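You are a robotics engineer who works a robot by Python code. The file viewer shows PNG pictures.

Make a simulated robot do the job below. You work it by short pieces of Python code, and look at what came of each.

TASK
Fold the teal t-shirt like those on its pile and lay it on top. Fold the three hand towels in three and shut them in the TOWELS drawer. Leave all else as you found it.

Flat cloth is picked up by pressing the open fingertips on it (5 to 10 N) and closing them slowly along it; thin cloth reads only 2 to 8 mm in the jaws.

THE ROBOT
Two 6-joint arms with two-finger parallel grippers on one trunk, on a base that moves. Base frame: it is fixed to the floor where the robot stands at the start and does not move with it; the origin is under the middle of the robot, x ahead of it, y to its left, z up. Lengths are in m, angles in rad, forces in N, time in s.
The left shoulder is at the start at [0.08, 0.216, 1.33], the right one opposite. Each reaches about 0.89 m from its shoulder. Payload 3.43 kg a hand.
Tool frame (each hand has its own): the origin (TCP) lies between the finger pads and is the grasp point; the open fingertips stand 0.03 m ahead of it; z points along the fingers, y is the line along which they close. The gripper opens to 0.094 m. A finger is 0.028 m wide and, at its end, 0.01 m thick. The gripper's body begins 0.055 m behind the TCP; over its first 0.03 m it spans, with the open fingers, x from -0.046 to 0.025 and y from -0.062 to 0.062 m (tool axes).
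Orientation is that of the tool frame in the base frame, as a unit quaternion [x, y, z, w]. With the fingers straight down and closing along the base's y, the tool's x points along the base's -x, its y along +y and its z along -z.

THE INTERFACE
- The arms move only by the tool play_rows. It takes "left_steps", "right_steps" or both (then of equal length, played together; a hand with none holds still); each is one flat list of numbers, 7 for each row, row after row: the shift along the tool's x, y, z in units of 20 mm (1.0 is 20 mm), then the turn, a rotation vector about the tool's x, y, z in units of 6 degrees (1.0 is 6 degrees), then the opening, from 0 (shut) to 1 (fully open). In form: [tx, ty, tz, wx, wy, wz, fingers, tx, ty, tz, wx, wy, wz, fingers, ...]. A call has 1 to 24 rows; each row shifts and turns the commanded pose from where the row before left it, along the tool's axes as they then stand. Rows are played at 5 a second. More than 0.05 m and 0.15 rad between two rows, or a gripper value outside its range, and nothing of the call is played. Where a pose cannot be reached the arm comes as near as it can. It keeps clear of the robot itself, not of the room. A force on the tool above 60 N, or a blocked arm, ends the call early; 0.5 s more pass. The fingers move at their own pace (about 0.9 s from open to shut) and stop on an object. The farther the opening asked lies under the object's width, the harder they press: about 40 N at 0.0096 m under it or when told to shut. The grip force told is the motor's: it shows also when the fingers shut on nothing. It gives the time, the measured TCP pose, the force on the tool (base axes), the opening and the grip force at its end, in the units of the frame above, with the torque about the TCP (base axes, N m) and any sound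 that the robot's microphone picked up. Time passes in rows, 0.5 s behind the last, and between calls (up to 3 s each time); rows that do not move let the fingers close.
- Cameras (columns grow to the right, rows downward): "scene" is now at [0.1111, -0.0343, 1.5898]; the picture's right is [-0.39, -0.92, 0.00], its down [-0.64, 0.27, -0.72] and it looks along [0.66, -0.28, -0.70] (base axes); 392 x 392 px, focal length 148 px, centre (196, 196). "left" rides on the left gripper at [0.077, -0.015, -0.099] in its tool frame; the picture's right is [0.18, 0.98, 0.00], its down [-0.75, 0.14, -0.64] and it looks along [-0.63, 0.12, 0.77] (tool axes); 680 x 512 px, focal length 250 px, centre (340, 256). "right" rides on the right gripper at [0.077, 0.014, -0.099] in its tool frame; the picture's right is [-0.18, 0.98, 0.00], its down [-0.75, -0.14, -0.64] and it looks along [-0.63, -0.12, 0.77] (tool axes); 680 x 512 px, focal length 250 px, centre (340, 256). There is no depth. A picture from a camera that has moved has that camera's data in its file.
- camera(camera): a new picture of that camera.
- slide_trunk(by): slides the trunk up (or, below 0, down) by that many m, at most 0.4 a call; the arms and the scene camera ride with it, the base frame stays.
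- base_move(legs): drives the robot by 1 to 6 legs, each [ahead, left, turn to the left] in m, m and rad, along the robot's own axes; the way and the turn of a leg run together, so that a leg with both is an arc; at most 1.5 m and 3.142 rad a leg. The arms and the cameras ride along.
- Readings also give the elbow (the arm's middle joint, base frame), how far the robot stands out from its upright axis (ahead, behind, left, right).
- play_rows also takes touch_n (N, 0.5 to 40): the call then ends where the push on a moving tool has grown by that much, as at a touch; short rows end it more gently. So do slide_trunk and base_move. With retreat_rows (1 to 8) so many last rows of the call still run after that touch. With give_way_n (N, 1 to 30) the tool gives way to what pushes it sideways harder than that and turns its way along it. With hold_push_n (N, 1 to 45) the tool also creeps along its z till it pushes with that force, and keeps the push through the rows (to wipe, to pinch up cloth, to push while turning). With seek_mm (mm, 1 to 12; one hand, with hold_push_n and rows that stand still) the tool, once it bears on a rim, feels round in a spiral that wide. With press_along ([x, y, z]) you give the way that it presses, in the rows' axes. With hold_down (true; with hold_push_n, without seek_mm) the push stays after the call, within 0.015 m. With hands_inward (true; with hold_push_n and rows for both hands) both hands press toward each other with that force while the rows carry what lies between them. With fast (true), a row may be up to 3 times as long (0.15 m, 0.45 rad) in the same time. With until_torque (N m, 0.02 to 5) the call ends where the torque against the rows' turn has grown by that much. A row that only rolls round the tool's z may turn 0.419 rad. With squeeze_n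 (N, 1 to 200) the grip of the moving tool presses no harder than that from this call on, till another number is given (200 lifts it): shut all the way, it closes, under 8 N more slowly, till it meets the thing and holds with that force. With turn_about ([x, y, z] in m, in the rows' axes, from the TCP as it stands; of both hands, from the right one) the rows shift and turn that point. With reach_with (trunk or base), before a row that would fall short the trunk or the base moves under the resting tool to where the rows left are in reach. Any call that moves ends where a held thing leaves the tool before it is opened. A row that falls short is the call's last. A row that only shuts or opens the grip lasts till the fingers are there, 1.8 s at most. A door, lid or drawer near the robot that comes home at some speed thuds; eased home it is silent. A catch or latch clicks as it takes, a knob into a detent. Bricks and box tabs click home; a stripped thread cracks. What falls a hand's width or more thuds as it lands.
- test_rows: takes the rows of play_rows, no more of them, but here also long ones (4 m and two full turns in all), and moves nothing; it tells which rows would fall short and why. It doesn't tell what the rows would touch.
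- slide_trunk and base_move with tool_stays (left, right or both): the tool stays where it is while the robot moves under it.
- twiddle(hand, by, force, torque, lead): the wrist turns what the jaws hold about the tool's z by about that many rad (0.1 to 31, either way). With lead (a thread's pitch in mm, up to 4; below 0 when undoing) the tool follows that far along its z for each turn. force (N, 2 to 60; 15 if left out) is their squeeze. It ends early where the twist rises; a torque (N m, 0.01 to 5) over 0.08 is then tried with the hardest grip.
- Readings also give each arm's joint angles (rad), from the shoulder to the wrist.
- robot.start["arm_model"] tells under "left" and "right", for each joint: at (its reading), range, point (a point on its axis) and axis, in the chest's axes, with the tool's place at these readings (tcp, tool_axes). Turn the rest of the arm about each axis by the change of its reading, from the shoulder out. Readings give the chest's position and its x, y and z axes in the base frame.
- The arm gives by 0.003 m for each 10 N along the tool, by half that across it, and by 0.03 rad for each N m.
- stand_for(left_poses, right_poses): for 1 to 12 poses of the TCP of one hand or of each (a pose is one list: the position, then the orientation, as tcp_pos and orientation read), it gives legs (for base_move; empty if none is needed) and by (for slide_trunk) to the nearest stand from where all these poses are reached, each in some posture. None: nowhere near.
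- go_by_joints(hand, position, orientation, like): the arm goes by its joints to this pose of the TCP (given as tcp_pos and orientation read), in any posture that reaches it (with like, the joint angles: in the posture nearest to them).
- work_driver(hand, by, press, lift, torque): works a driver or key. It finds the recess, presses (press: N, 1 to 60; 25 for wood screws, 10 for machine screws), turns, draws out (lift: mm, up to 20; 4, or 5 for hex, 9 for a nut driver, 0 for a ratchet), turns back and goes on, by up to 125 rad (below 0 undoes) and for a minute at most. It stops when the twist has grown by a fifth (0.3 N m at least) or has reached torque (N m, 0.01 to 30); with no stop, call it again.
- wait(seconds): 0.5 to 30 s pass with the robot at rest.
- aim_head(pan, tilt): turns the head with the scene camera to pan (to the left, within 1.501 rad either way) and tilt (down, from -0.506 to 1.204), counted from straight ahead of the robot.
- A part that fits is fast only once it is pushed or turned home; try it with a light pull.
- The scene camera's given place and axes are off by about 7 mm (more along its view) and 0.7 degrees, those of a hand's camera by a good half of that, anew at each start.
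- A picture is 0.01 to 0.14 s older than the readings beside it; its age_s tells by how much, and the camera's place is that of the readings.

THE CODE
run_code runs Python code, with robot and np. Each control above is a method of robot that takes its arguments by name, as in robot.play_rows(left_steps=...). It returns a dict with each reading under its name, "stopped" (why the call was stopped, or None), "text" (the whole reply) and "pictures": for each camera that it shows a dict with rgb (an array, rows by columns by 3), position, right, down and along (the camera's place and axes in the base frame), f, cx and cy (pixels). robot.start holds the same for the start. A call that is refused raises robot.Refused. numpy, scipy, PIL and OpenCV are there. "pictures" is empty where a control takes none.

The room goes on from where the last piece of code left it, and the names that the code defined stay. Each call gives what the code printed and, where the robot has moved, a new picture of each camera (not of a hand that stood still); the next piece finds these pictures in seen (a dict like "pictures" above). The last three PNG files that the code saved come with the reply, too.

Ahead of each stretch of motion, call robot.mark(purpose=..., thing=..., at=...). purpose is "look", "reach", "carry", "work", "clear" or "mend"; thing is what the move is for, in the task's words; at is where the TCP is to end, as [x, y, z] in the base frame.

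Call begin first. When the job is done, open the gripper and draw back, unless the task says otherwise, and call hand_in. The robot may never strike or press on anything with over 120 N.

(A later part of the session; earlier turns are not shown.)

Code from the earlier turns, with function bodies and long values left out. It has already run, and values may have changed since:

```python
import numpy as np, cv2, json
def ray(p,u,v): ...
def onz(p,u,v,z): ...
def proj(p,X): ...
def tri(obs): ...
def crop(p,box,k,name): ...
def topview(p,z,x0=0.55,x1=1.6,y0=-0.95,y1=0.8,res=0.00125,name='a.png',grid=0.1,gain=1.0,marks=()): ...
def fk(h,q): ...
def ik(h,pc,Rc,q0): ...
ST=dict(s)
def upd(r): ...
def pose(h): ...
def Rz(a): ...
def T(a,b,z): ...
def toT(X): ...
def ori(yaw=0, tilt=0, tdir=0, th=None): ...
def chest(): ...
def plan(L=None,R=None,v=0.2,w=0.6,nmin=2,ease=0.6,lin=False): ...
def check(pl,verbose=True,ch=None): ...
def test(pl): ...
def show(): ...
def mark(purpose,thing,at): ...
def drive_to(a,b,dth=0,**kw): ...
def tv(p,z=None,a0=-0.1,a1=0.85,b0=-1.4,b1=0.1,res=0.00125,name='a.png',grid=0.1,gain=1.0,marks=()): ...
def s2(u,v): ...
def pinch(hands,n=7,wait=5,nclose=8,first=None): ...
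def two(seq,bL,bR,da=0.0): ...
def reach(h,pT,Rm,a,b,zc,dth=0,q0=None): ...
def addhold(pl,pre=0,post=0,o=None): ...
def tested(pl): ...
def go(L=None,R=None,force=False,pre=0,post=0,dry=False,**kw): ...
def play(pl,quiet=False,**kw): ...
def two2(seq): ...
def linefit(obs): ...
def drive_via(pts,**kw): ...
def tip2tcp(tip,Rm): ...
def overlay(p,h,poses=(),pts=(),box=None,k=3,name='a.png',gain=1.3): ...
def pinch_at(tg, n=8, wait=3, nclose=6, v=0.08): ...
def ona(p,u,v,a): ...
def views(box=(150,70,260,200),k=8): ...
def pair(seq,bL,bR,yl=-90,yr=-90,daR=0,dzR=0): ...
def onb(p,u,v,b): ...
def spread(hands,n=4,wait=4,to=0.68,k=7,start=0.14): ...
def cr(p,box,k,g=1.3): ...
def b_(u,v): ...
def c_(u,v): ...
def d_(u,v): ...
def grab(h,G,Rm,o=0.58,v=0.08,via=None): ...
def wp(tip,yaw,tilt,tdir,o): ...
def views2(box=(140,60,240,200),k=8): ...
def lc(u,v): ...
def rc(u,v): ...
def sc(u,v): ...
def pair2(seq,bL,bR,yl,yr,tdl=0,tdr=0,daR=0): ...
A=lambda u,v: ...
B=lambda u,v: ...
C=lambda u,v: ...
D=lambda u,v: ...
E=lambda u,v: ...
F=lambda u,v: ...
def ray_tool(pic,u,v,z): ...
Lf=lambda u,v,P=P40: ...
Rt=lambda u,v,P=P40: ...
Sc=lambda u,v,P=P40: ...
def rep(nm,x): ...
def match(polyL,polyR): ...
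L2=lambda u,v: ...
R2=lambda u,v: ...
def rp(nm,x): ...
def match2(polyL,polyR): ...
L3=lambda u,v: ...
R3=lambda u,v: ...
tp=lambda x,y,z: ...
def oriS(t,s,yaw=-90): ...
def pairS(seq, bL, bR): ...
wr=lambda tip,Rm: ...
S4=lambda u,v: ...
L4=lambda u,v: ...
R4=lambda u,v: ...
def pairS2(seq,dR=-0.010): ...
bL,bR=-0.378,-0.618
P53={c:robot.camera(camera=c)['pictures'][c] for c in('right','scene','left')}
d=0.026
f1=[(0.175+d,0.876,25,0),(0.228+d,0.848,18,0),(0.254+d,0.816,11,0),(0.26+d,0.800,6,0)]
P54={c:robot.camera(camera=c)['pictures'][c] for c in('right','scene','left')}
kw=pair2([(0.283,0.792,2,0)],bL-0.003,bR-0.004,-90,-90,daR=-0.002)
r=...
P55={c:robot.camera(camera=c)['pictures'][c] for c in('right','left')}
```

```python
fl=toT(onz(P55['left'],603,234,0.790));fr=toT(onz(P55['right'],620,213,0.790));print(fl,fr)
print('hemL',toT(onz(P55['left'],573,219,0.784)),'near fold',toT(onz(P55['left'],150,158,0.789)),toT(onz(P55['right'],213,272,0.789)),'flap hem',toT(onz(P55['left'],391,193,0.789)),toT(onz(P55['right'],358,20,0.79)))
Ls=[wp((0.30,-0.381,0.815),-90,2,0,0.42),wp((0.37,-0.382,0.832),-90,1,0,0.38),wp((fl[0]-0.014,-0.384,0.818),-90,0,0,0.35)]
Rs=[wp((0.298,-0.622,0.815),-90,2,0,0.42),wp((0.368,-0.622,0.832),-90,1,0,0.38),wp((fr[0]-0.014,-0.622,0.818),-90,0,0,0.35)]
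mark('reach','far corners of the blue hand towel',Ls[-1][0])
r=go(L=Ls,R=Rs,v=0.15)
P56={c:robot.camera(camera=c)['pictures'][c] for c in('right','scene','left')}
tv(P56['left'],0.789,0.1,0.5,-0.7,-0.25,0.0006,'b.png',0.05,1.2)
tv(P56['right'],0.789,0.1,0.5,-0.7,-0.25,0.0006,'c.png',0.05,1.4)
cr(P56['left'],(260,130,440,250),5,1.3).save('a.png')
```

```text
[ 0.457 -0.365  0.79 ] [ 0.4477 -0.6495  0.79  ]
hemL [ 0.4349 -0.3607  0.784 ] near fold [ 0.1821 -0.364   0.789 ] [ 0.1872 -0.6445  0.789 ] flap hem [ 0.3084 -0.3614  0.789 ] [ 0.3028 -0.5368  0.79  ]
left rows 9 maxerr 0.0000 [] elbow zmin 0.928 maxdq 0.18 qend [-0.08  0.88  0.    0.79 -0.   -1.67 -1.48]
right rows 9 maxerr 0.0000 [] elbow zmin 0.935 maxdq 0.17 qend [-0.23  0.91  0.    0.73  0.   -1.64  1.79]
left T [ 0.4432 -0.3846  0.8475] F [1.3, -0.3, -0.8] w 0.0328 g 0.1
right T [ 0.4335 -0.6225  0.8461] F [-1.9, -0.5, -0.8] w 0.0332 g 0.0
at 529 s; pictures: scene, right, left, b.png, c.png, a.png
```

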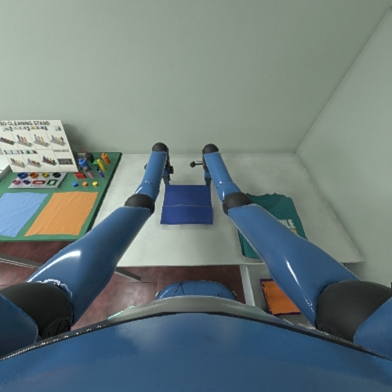

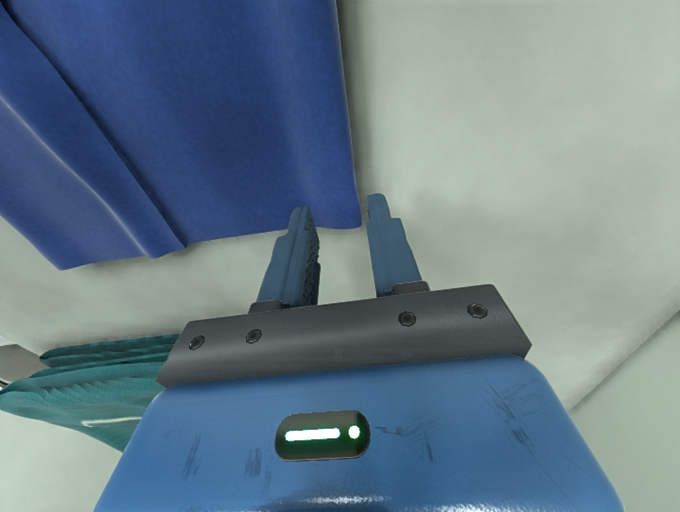

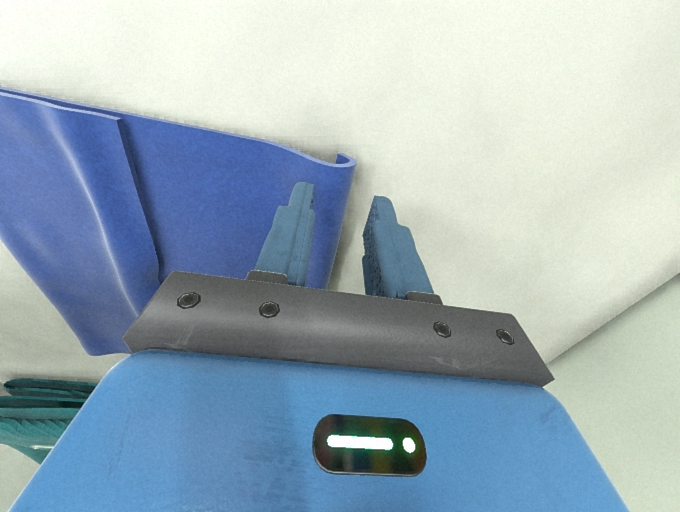

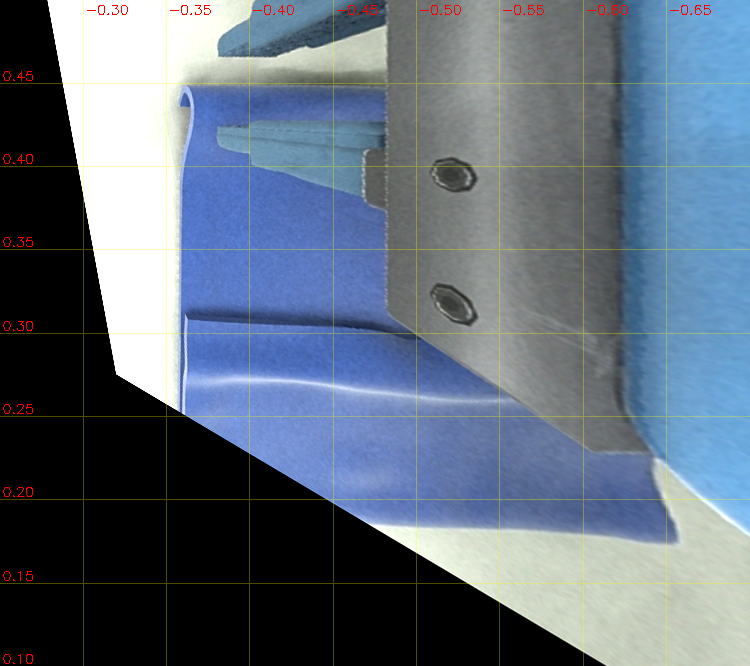

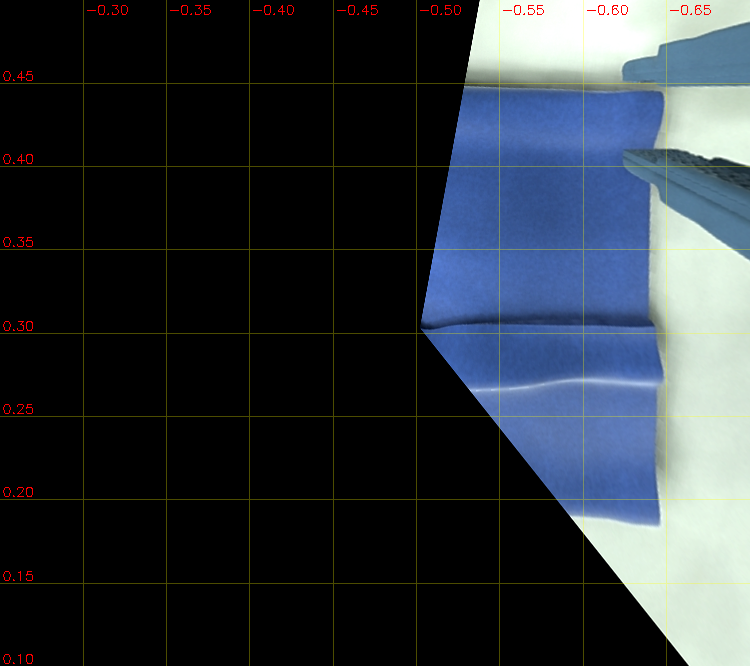

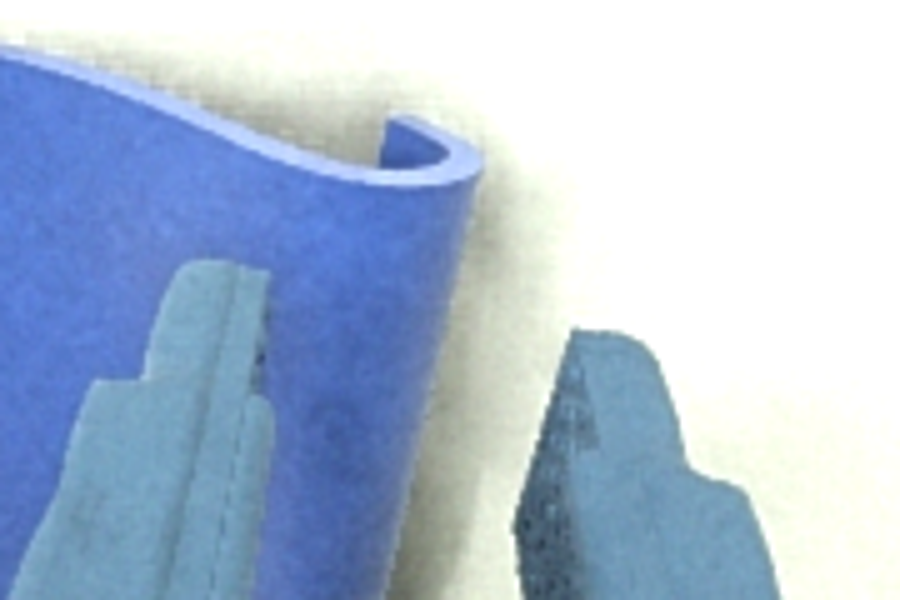

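```python
Rm=ori(-90,0,0)
tl=(0.435,-0.382,0.791);tr=(0.432,-0.620,0.791)
mark('reach','far corners of the blue hand towel',tip2tcp(tl,Rm))
r=pinch_at({'left':(tip2tcp(tl,Rm),Rm),'right':(tip2tcp(tr,Rm),Rm)},n=7,wait=3,nclose=5)
P57={c:robot.camera(camera=c)['pictures'][c] for c in('right','left','scene')}
cr(P57['left'],(260,130,440,250),5,1.3).save('a.png')
tv(P57['scene'],0.787,0.0,0.6,-0.8,-0.2,0.0008,'b.png',0.05,1.3)
tv(P57['right'],0.789,0.1,0.5,-0.7,-0.25,0.0006,'c.png',0.05,1.4)
```

```text
left T [ 0.4347 -0.3825  0.8137] F [-0.2, -0.6, 6.8] w 0.0077 g 27.8
right T [ 0.4323 -0.6193  0.8136] F [-2.0, -3.0, 6.8] w 0.0121 g 35.0
at 535 s; pictures: scene, right, left, a.png, b.png, c.png
```

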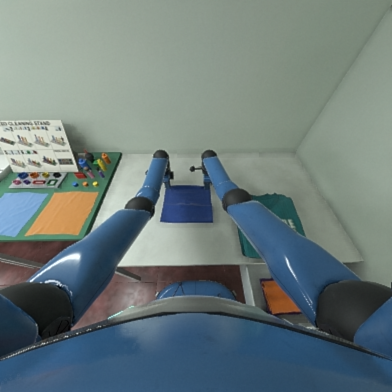

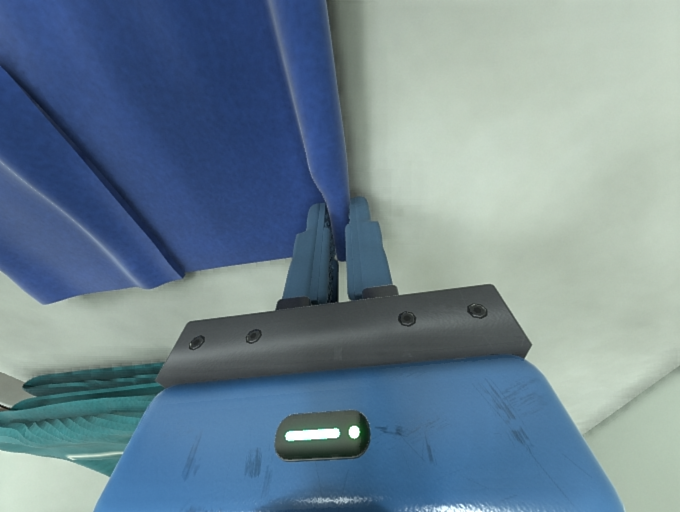

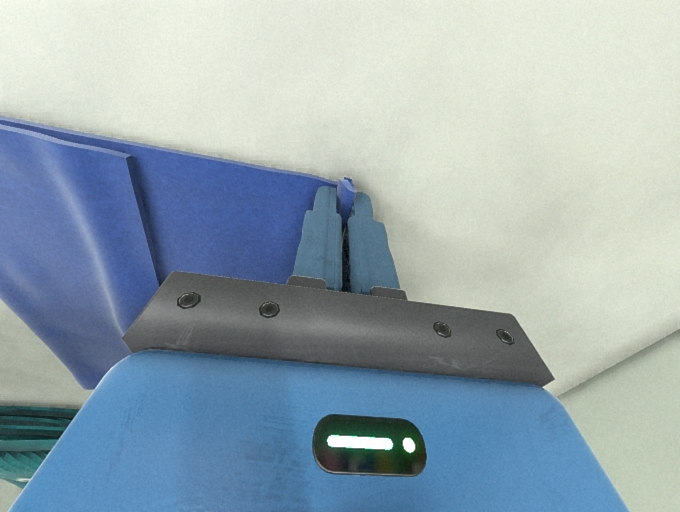

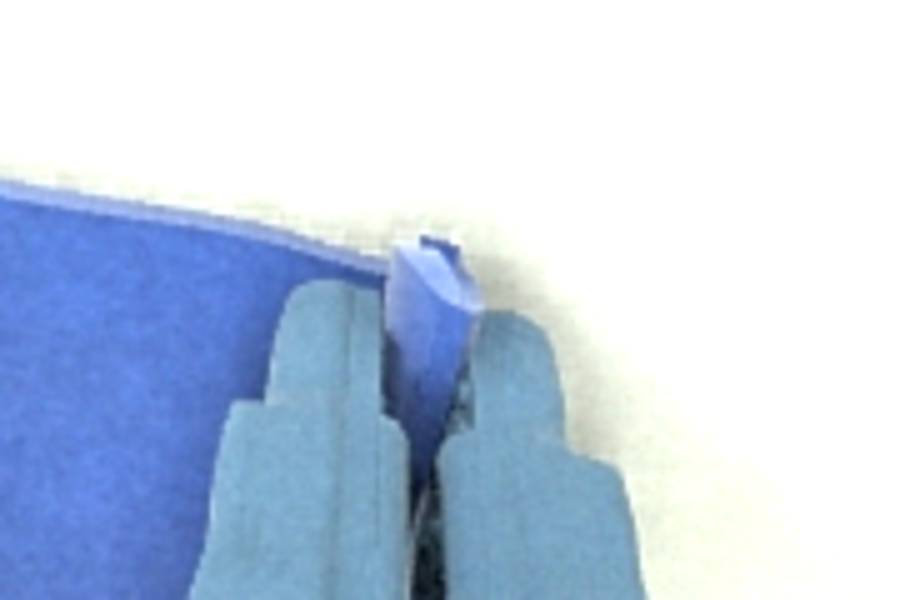

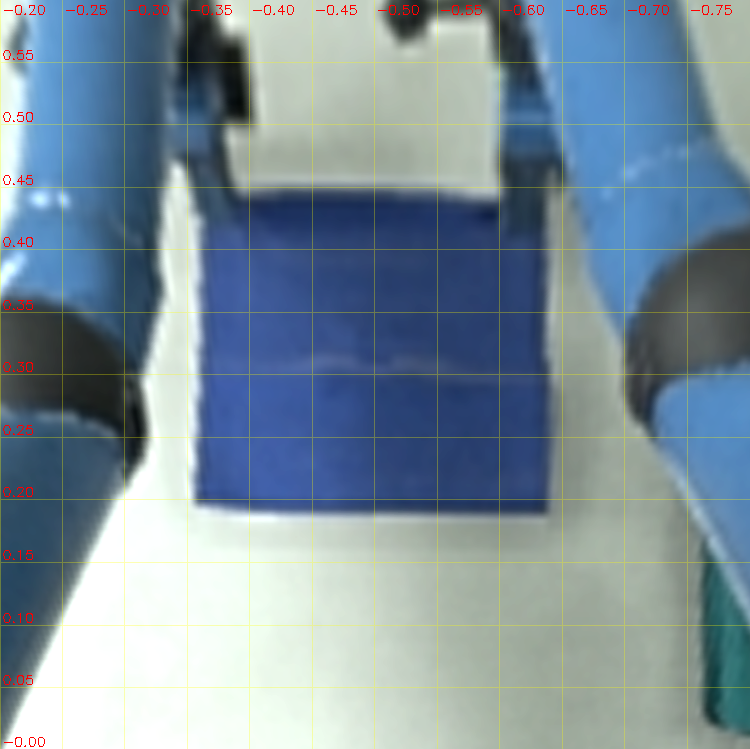

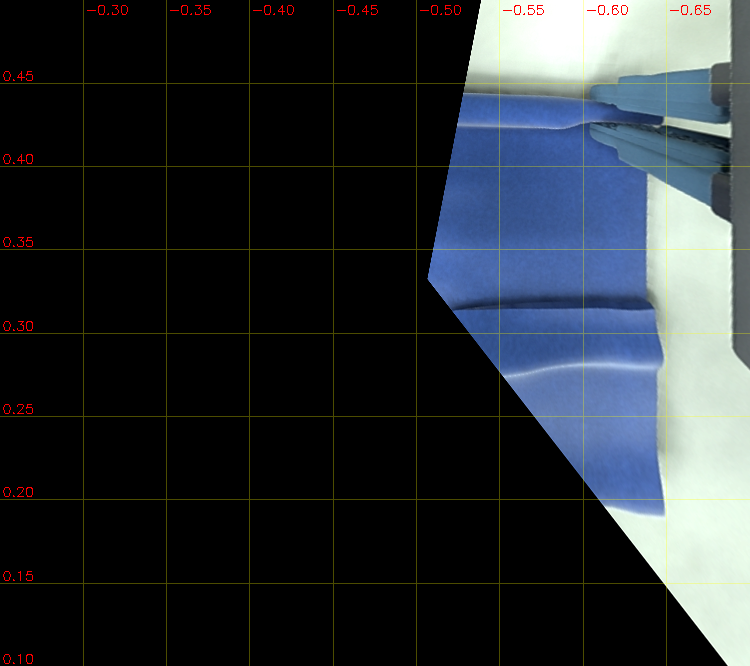

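```python
f2=[(0.412,0.83,7,0),(0.342,0.875,21,0),(0.283,0.853,22,0),(0.254,0.823,16,0),(0.247,0.808,13,0)]
kw=pair2(f2,-0.381,-0.619,-90,-90,daR=0.001)
mark('work','fold the far third of the blue hand towel over',kw['L'][-1][0])
r=go(**kw,v=0.12)
P58={c:robot.camera(camera=c)['pictures'][c] for c in('right','left','scene')}
cr(P58['left'],(220,120,500,260),3.5,1.3).save('a.png')
tv(P58['left'],0.790,0.1,0.5,-0.7,-0.25,0.0006,'b.png',0.05,1.3)
tv(P58['right'],0.790,0.1,0.5,-0.7,-0.25,0.0006,'c.png',0.05,1.4)
```

```text
left rows 13 maxerr 0.0000 [] elbow zmin 0.906 maxdq 0.20 qend [-0.13  0.13  0.    1.98 -0.03 -1.89 -1.45]
right rows 13 maxerr 0.0000 [] elbow zmin 0.912 maxdq 0.21 qend [-0.37  0.2   0.    1.89 -0.08 -1.87  1.9 ]
left T [ 0.24   -0.3818  0.8327] F [2.4, -1.0, 0.4] w 0.0075 g 26.5
right T [ 0.2417 -0.6188  0.8337] F [-1.0, 0.4, 1.4] w 0.0121 g 33.6
at 538 s; pictures: scene, right, left, a.png, b.png, c.png
```

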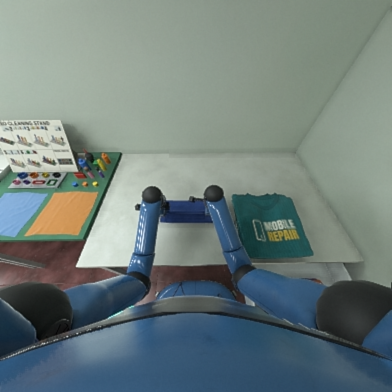

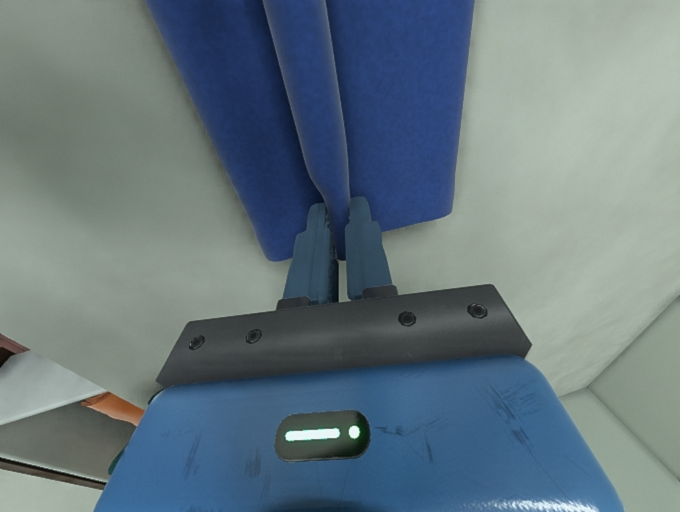

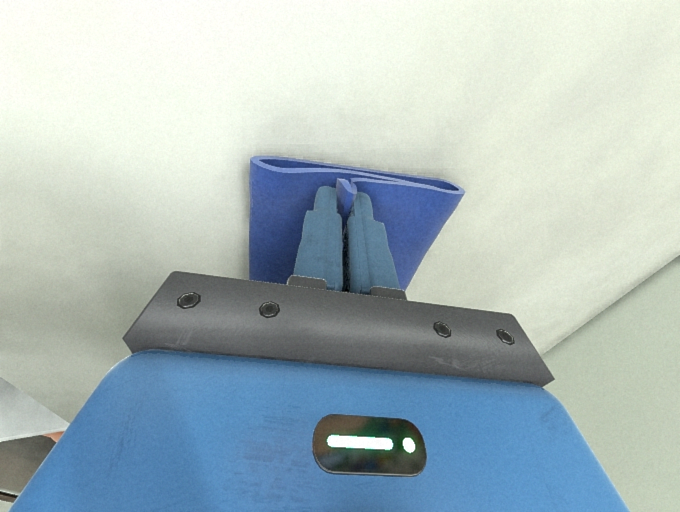

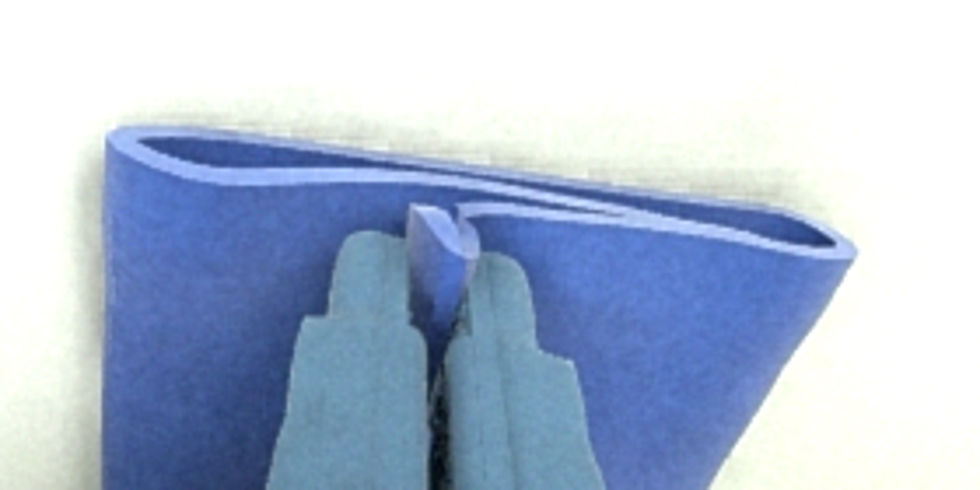

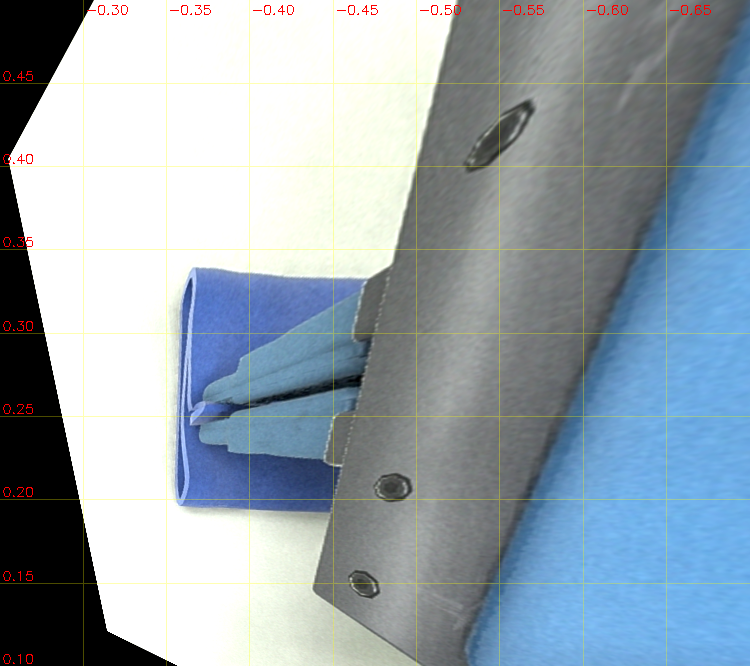

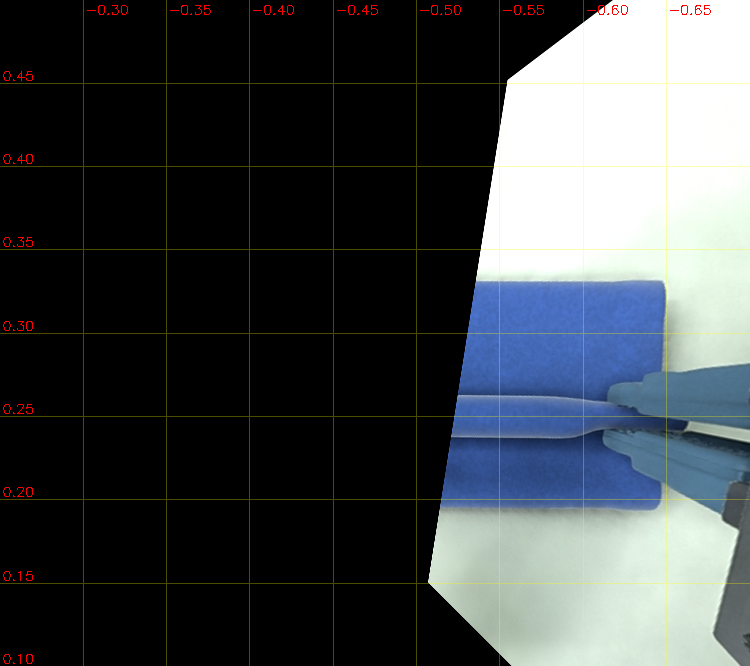

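```python
for D_ in (0.40,0.415,0.43):
    for a_,t_ in ((0.165,-3),(0.165,0),(0.292,0),(0.292,2)):
        Rm=ori(-90,t_,0);out=[]
        for h,b_ in(('left',-0.385),('right',-0.617)):
            q,e,_=reach(h,toT(tip2tcp((a_,b_,0.795),Rm)),Rm,-D_,-0.55,1.26,q0=np.array(ST[h+'_joint angles']));out.append((float(e),float(q[3]),float(q[5])))
        print(D_,a_,t_,out)
```

```text
0.4 0.165 -3 [(0.0, 1.49, -1.99), (0.0, 1.4, -1.96)]
0.4 0.165 0 [(0.0, 1.55, -1.96), (0.0, 1.46, -1.93)]
0.4 0.292 0 [(0.0, 0.79, -1.64), (0.0, 0.62, -1.55)]
0.4 0.292 2 [(0.0, 0.87, -1.64), (0.0, 0.71, -1.56)]
0.415 0.165 -3 [(0.0, 1.42, -1.97), (0.0, 1.33, -1.93)]
0.415 0.165 0 [(0.0, 1.48, -1.94), (0.0, 1.39, -1.9)]
0.415 0.292 0 [(0.0, 0.62, -1.55), (0.0002, 0.22, -1.34)]
0.415 0.292 2 [(0.0, 0.72, -1.57), (0.0, 0.51, -1.46)]
0.43 0.165 -3 [(0.0, 1.35, -1.94), (0.0, 1.26, -1.89)]
0.43 0.165 0 [(0.0, 1.41, -1.91), (0.0, 1.32, -1.87)]
0.43 0.292 0 [(0.0001, 0.22, -1.34), (0.0101, 0.22, -1.31)]
0.43 0.292 2 [(0.0, 0.52, -1.46), (0.0047, 0.22, -1.29)]
at 538 s; pictures: none, as the robot has not moved
```

```python
mark('work','unroll the hem of the blue hand towel',pose('left')[0])
r=drive_to(-0.402,-0.545,tool_stays='both');show()
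if not r['stopped']:
    st=[(0.245,0.799,4,0),(0.243,0.798,-2,0.55),(0.205,0.798,-3,0.55),(0.165,0.802,-3,0.55),(0.162,0.825,3,0.55)]
    kw=pair2(st[:3],-0.381,-0.619,-90,-90,daR=0.001)
    r=go(**kw,v=0.07,ease=0.3)
    P59={c:robot.camera(camera=c)['pictures'][c] for c in('right','left')}
    cr(P59['left'],(270,120,550,260),3.5,1.3).save('a.png')
```

```text
base [-0.403  -0.5488  0.    ] -0.009000000000000008 None [0.68, 0.4, 0.34, 0.36]
left T [ 0.2417 -0.383   0.8327] F [1.3, -1.2, 0.7] w 0.0075 g 26.9
right T [ 0.2422 -0.6206  0.8333] F [-2.2, 2.1, 0.4] w 0.0121 g 33.2
left rows 8 maxerr 0.0000 [] elbow zmin 0.961 maxdq 0.10 qend [-0.09  0.57  0.    1.29  0.   -1.92 -1.48]
right rows 8 maxerr 0.0000 [] elbow zmin 0.974 maxdq 0.12 qend [-0.26  0.64  0.    1.19  0.01 -1.87  1.83]
left T [ 0.2059 -0.3811  0.8289] F [0.8, 0.6, -0.7] w 0.0517 g 0.0
right T [ 0.2065 -0.6188  0.8286] F [0.7, -0.8, -0.4] w 0.0515 g 0.0
at 543 s; pictures: scene, right, left, a.png
```

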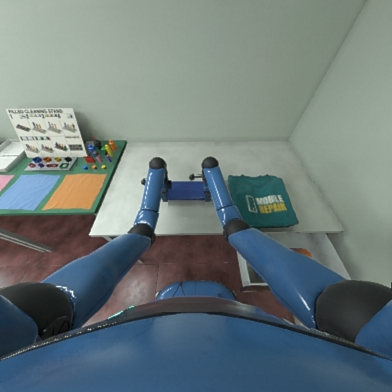

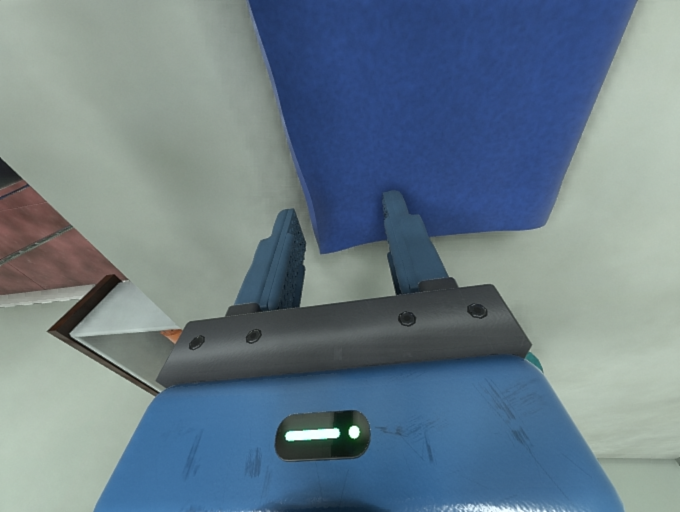

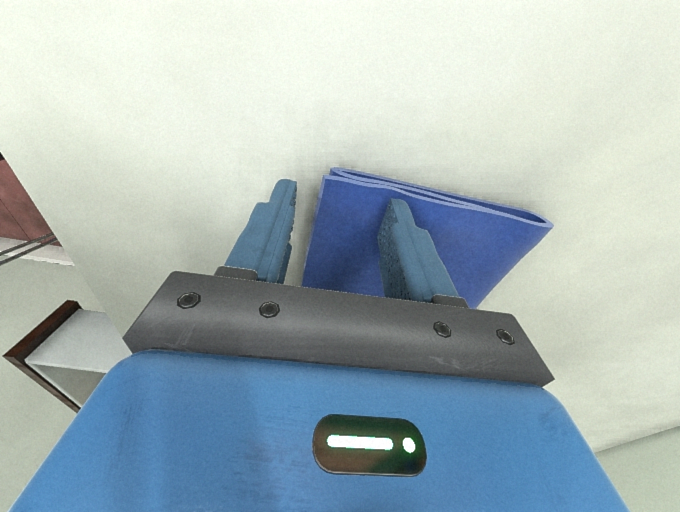

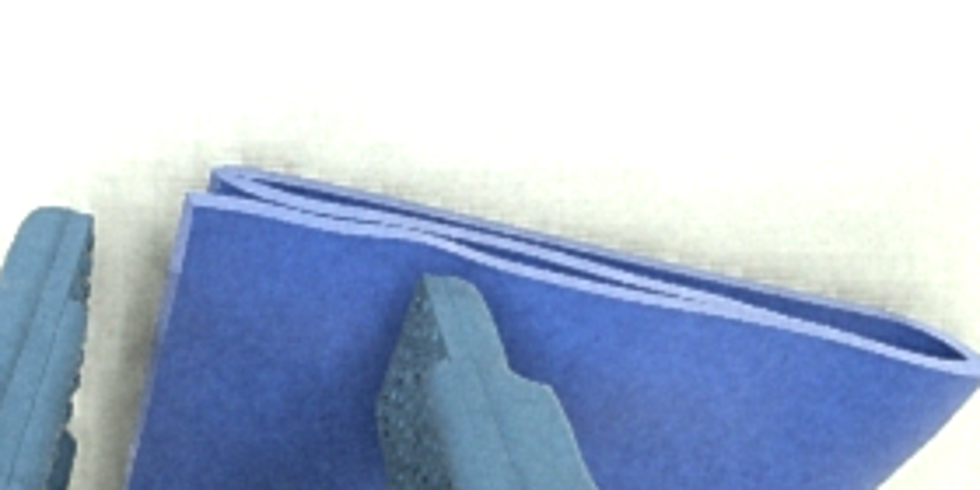

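```python
fl=toT(onz(P59['left'],551,225,0.790));fr=toT(onz(P59['right'],545,226,0.790));fr2=toT(onz(P59['right'],600,75,0.79));print(fl,fr,fr2)
print('near',toT(onz(P59['left'],324,177,0.795)),toT(onz(P59['right'],322,253,0.795)),toT(onz(P59['right'],250,0,0.795)))
aL=min(fl[0],0.336)-0.039;aR=min(fr[0],0.336)-0.039;print(aL,aR)
b1,b2=fl[1]-0.026,fr[1]+0.028;print(b1,b2)
Ls=[wp((0.212,-0.383,0.815),-90,0,0,0.52),wp((0.26,b1,0.826),-90,1,0,0.47),wp((aL,b1,0.815),-90,0,0,0.44),wp((aL,b1,0.799),-90,0,0,0.44)]
Rs=[wp((0.212,-0.619,0.815),-90,0,0,0.52),wp((0.26,b2,0.826),-90,1,0,0.47),wp((aR,b2,0.815),-90,0,0,0.44),wp((aR,b2,0.799),-90,0,0,0.44)]
mark('reach','folded blue hand towel',Ls[-1][0]-[0,0,0.008])
r=go(L=Ls,R=Rs,v=0.12)
P60={c:robot.camera(camera=c)['pictures'][c] for c in('right','left')}
cr(P60['left'],(150,120,450,260),3.3,1.3).save('a.png')
```

```text
[ 0.3355 -0.3642  0.79  ] [ 0.3286 -0.6485  0.79  ] [ 0.3263 -0.5702  0.79  ]
near [ 0.1908 -0.3607  0.795 ] [ 0.1864 -0.6459  0.795 ] [ 0.1881 -0.5211  0.795 ]
0.29653665759502607 0.289606519907027
-0.3901918145256542 -0.6205243288403302
left rows 8 maxerr 0.0000 [] elbow zmin 0.974 maxdq 0.20 qend [-0.09  0.88  0.    0.73 -0.   -1.61 -1.48]
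right rows 8 maxerr 0.0000 [] elbow zmin 0.988 maxdq 0.18 qend [-0.23  0.94  0.    0.62  0.   -1.56  1.8 ]
left T [ 0.2965 -0.3902  0.8279] F [0.8, -0.1, -0.6] w 0.0418 g 0.0
right T [ 0.29   -0.621   0.8283] F [-1.7, -1.3, 1.5] w 0.0405 g 0.0
at 546 s; pictures: scene, right, left, a.png
```

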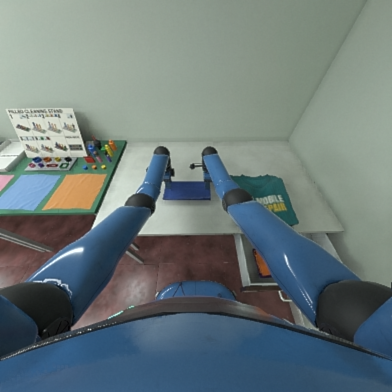

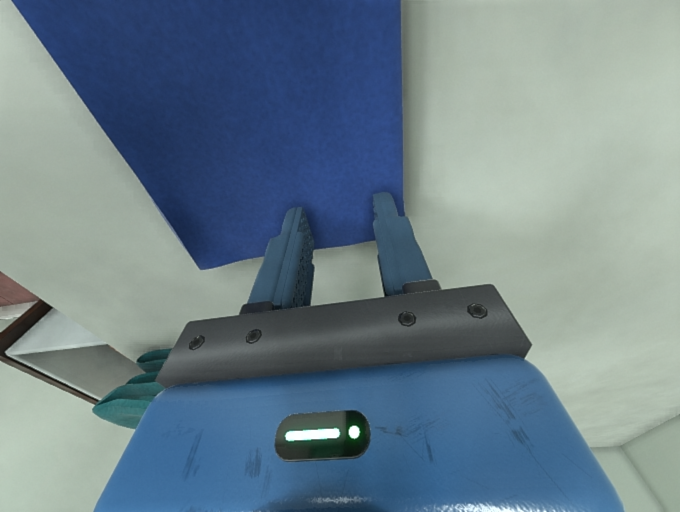

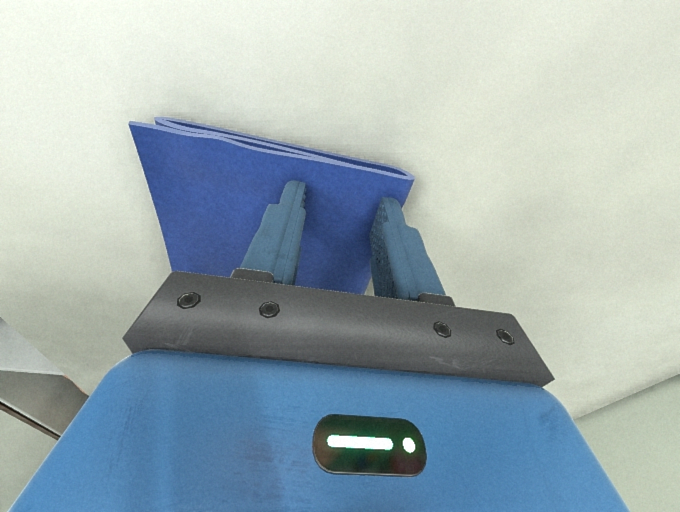

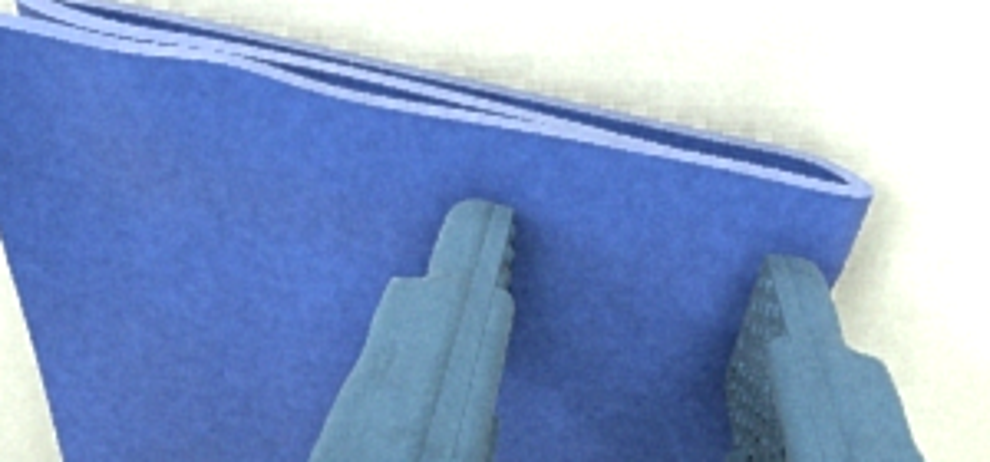

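```python
r=pinch(['left','right'],n=9,wait=4,nclose=6)
if r['stopped'] and 'left the tool' in r['stopped']:
    r=play({h:dict(rows=np.array([[0,0,0,0,0,0,o] for o in [0.12,0.05,0,0]],float)) for h in('left','right')},hold_push_n=8)
P61={c:robot.camera(camera=c)['pictures'][c] for c in('right','left')}
cr(P61['left'],(150,120,450,260),3.3,1.3).save('a.png')
```

```text
left T [ 0.2967 -0.3907  0.8209] F [0.4, 0.7, 9.4] w 0.013 g 24.0
right T [ 0.2905 -0.6197  0.8212] F [-1.1, -0.8, 9.8] w 0.009 g 39.8
at 552 s; pictures: scene, right, left, a.png
```

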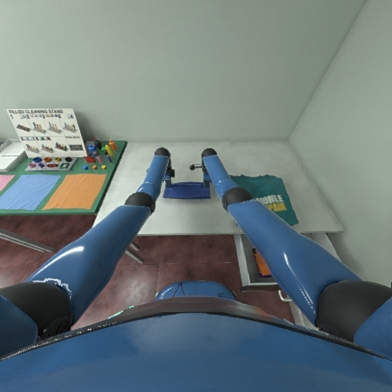

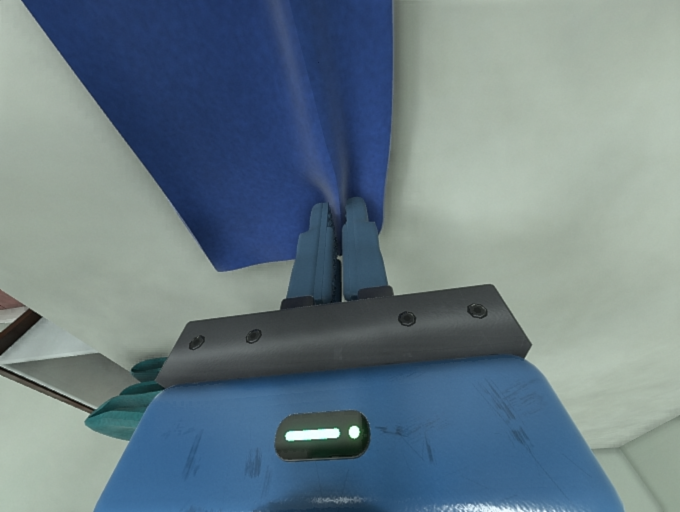

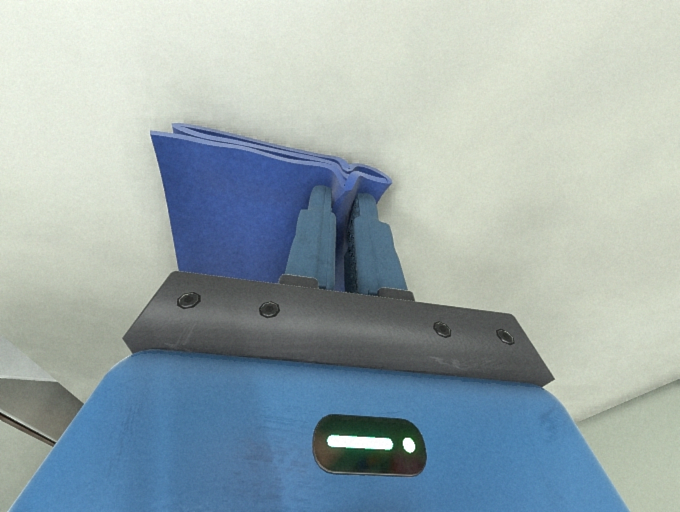

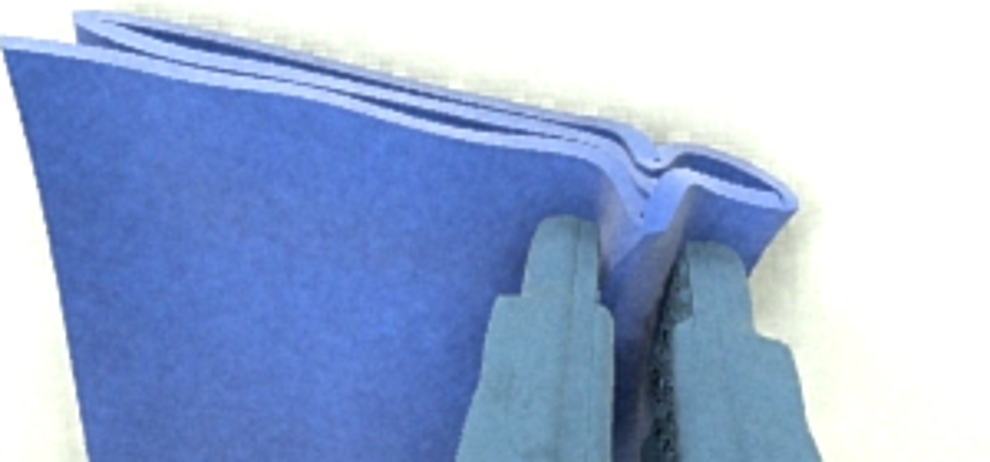

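```python
Ls=[wp((0.275,-0.391,0.845),-90,5,0,0),wp((0.195,-0.400,0.905),-90,16,0,0)]
Rs=[wp((0.271,-0.620,0.845),-90,5,0,0),wp((0.195,-0.629,0.905),-90,16,0,0)]
mark('carry','blue hand towel into the TOWELS drawer',Rs[-1][0])
r=go(L=Ls,R=Rs,v=0.14,post=2)
P62={c:robot.camera(camera=c)['pictures'][c] for c in('right','left','scene')}
cr(P62['left'],(240,100,420,260),5,1.4).save('a.png')
cr(P62['scene'],(140,160,240,230),9,1.8).save('b.png')
```

```text
left rows 8 maxerr 0.0000 [] elbow zmin 0.953 maxdq 0.20 qend [-0.14  0.46  0.    1.81 -0.05 -2.   -1.45]
right rows 8 maxerr 0.0000 [] elbow zmin 0.960 maxdq 0.21 qend [-0.29  0.5   0.    1.75 -0.08 -1.98  1.81]
left T [ 0.1872 -0.3993  0.9291] F [2.3, -2.3, -0.5] w 0.0108 g 39.8
right T [ 0.1871 -0.6296  0.9286] F [-1.7, 2.9, 0.1] w 0.0081 g 37.8
at 554 s; pictures: scene, right, left, a.png, b.png
```

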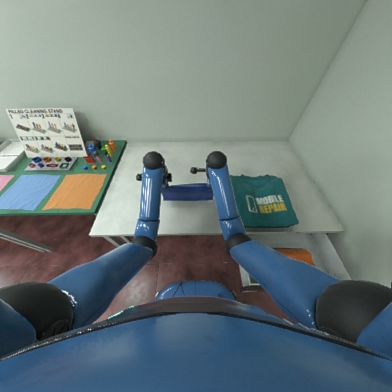

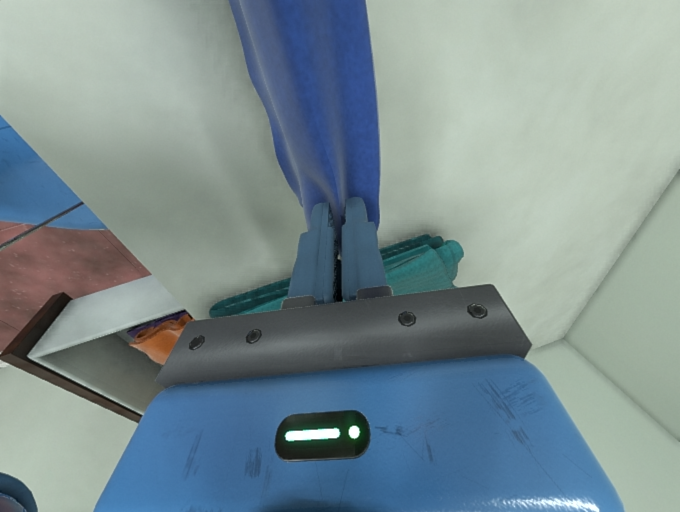

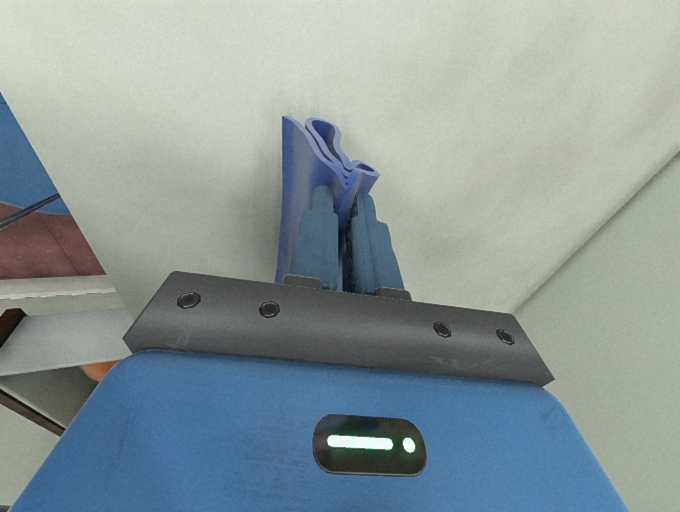

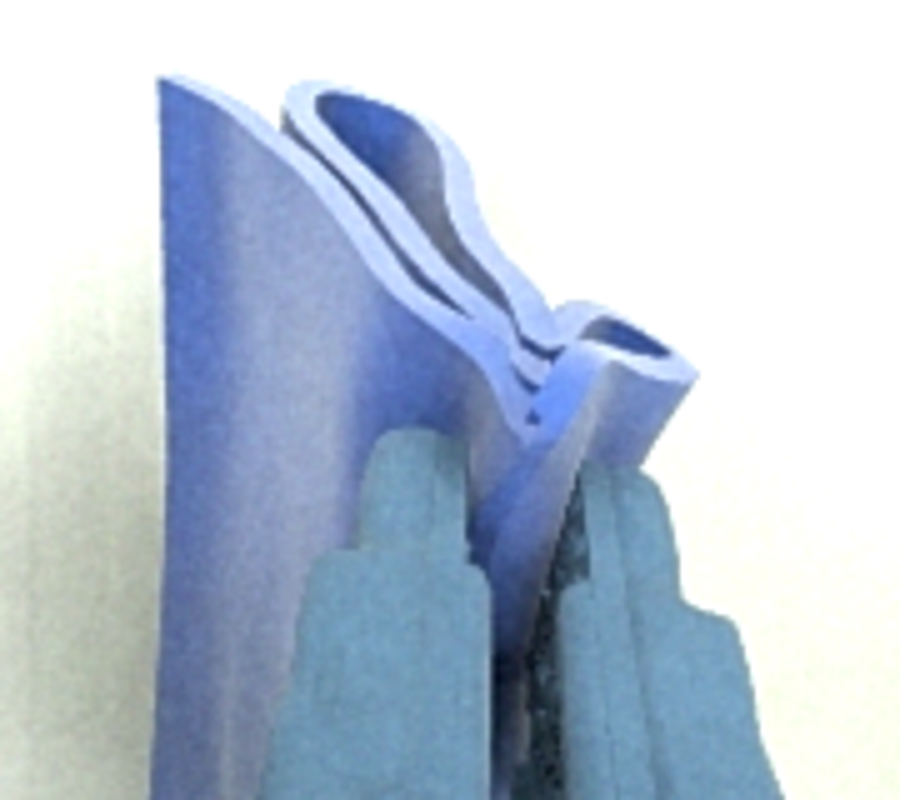

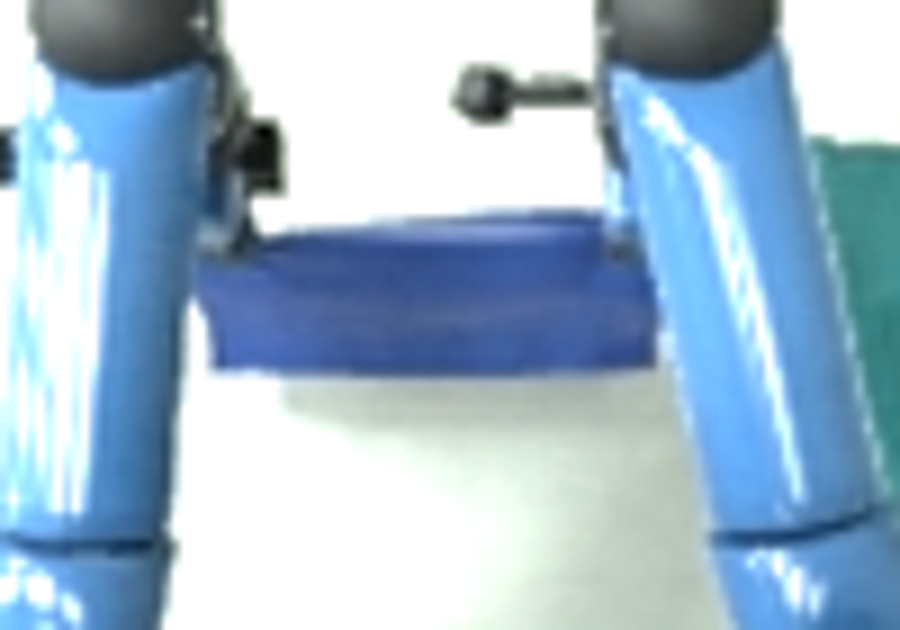

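```python
mark('carry','blue hand towel into the TOWELS drawer',T(-0.095,-0.99,0.93))
r=drive_via([(-0.675,-0.615,0),(-0.687,-0.915,0)])
P63={c:robot.camera(camera=c)['pictures'][c] for c in('right','left')}
tv(P63['right'],0.682,-0.3,0.05,-1.3,-0.75,0.0007,'a.png',0.05,1.4)
tv(P63['left'],0.682,-0.3,0.05,-1.3,-0.75,0.0007,'b.png',0.05,1.4)
```

```text
base [-0.6867 -0.9142  0.    ] -0.004 None [0.62, 0.39, 0.38, 0.36] 1.2595
left T [-0.0926 -0.7685  0.9292] F [1.9, -3.2, -0.2] w 0.0108 g 39.8
right T [-0.0923 -0.999   0.9288] F [-1.7, 2.2, -2.0] w 0.0081 g 38.3
at 559 s; pictures: scene, right, left, a.png, b.png
```

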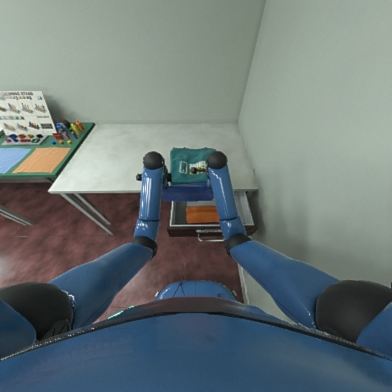

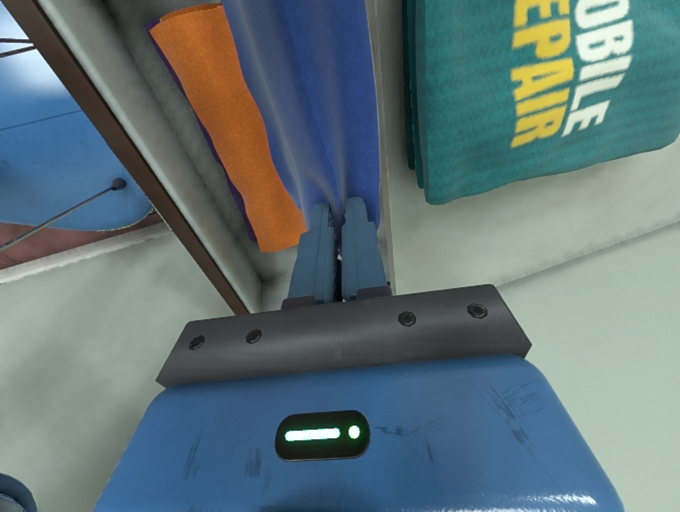

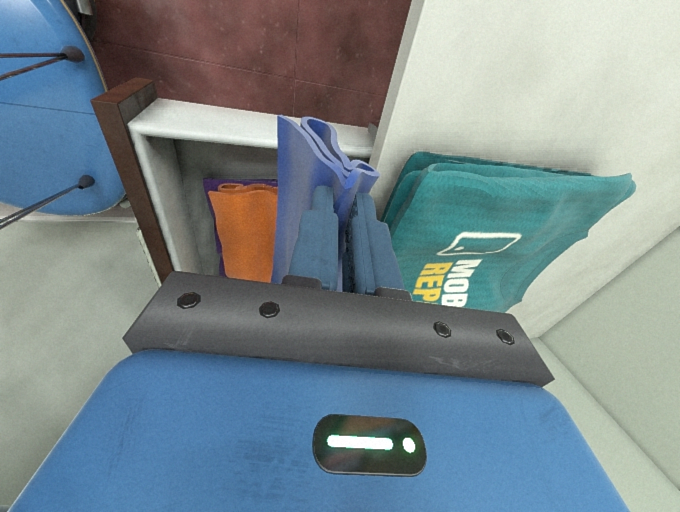

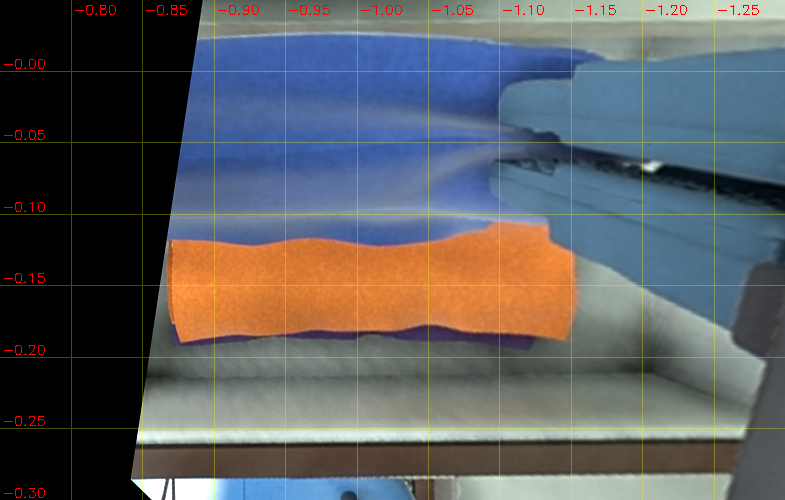

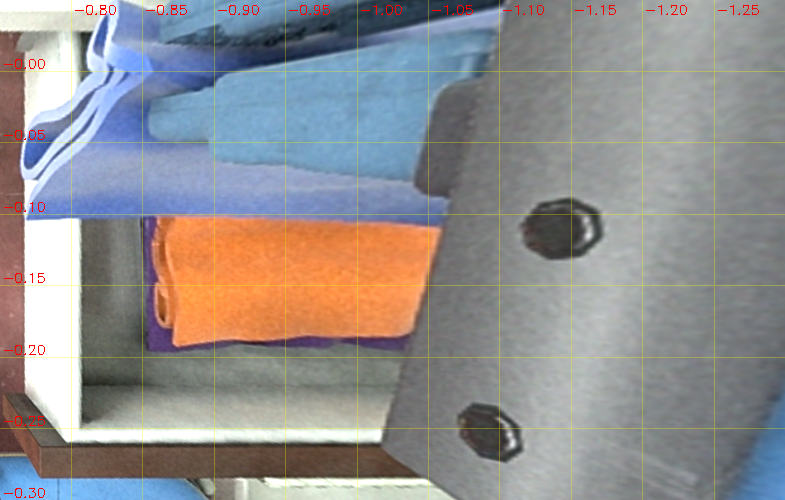

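```python
seq=[(-0.14,0.825,16,0),(-0.157,0.767,11,0),(-0.123,0.737,5,0),(-0.086,0.722,2,0),(-0.091,0.703,0,0)]
kw=pair2(seq,-0.888,-1.117,-90,-90,daR=-0.003)
mark('carry','blue hand towel into the TOWELS drawer',kw['R'][-1][0])
r=go(**kw,v=0.12)
P64={c:robot.camera(camera=c)['pictures'][c] for c in('right','left')}
cr(P64['left'],(150,110,450,260),3.3,1.6).save('a.png')
```

```text
left rows 16 maxerr 0.0000 [] elbow zmin 0.920 maxdq 0.16 qend [-0.35  0.57  0.    1.    0.   -1.57 -1.22]
right rows 16 maxerr 0.0000 [] elbow zmin 0.907 maxdq 0.15 qend [-0.03  0.45  0.    1.2  -0.   -1.65  1.6 ]
left T [-0.0915 -0.8871  0.7338] F [0.5, -1.5, 2.6] w 0.0103 g 40.1
right T [-0.0939 -1.1157  0.7342] F [-1.9, 0.3, 3.0] w 0.0077 g 37.2
at 562 s; pictures: scene, right, left, a.png
```

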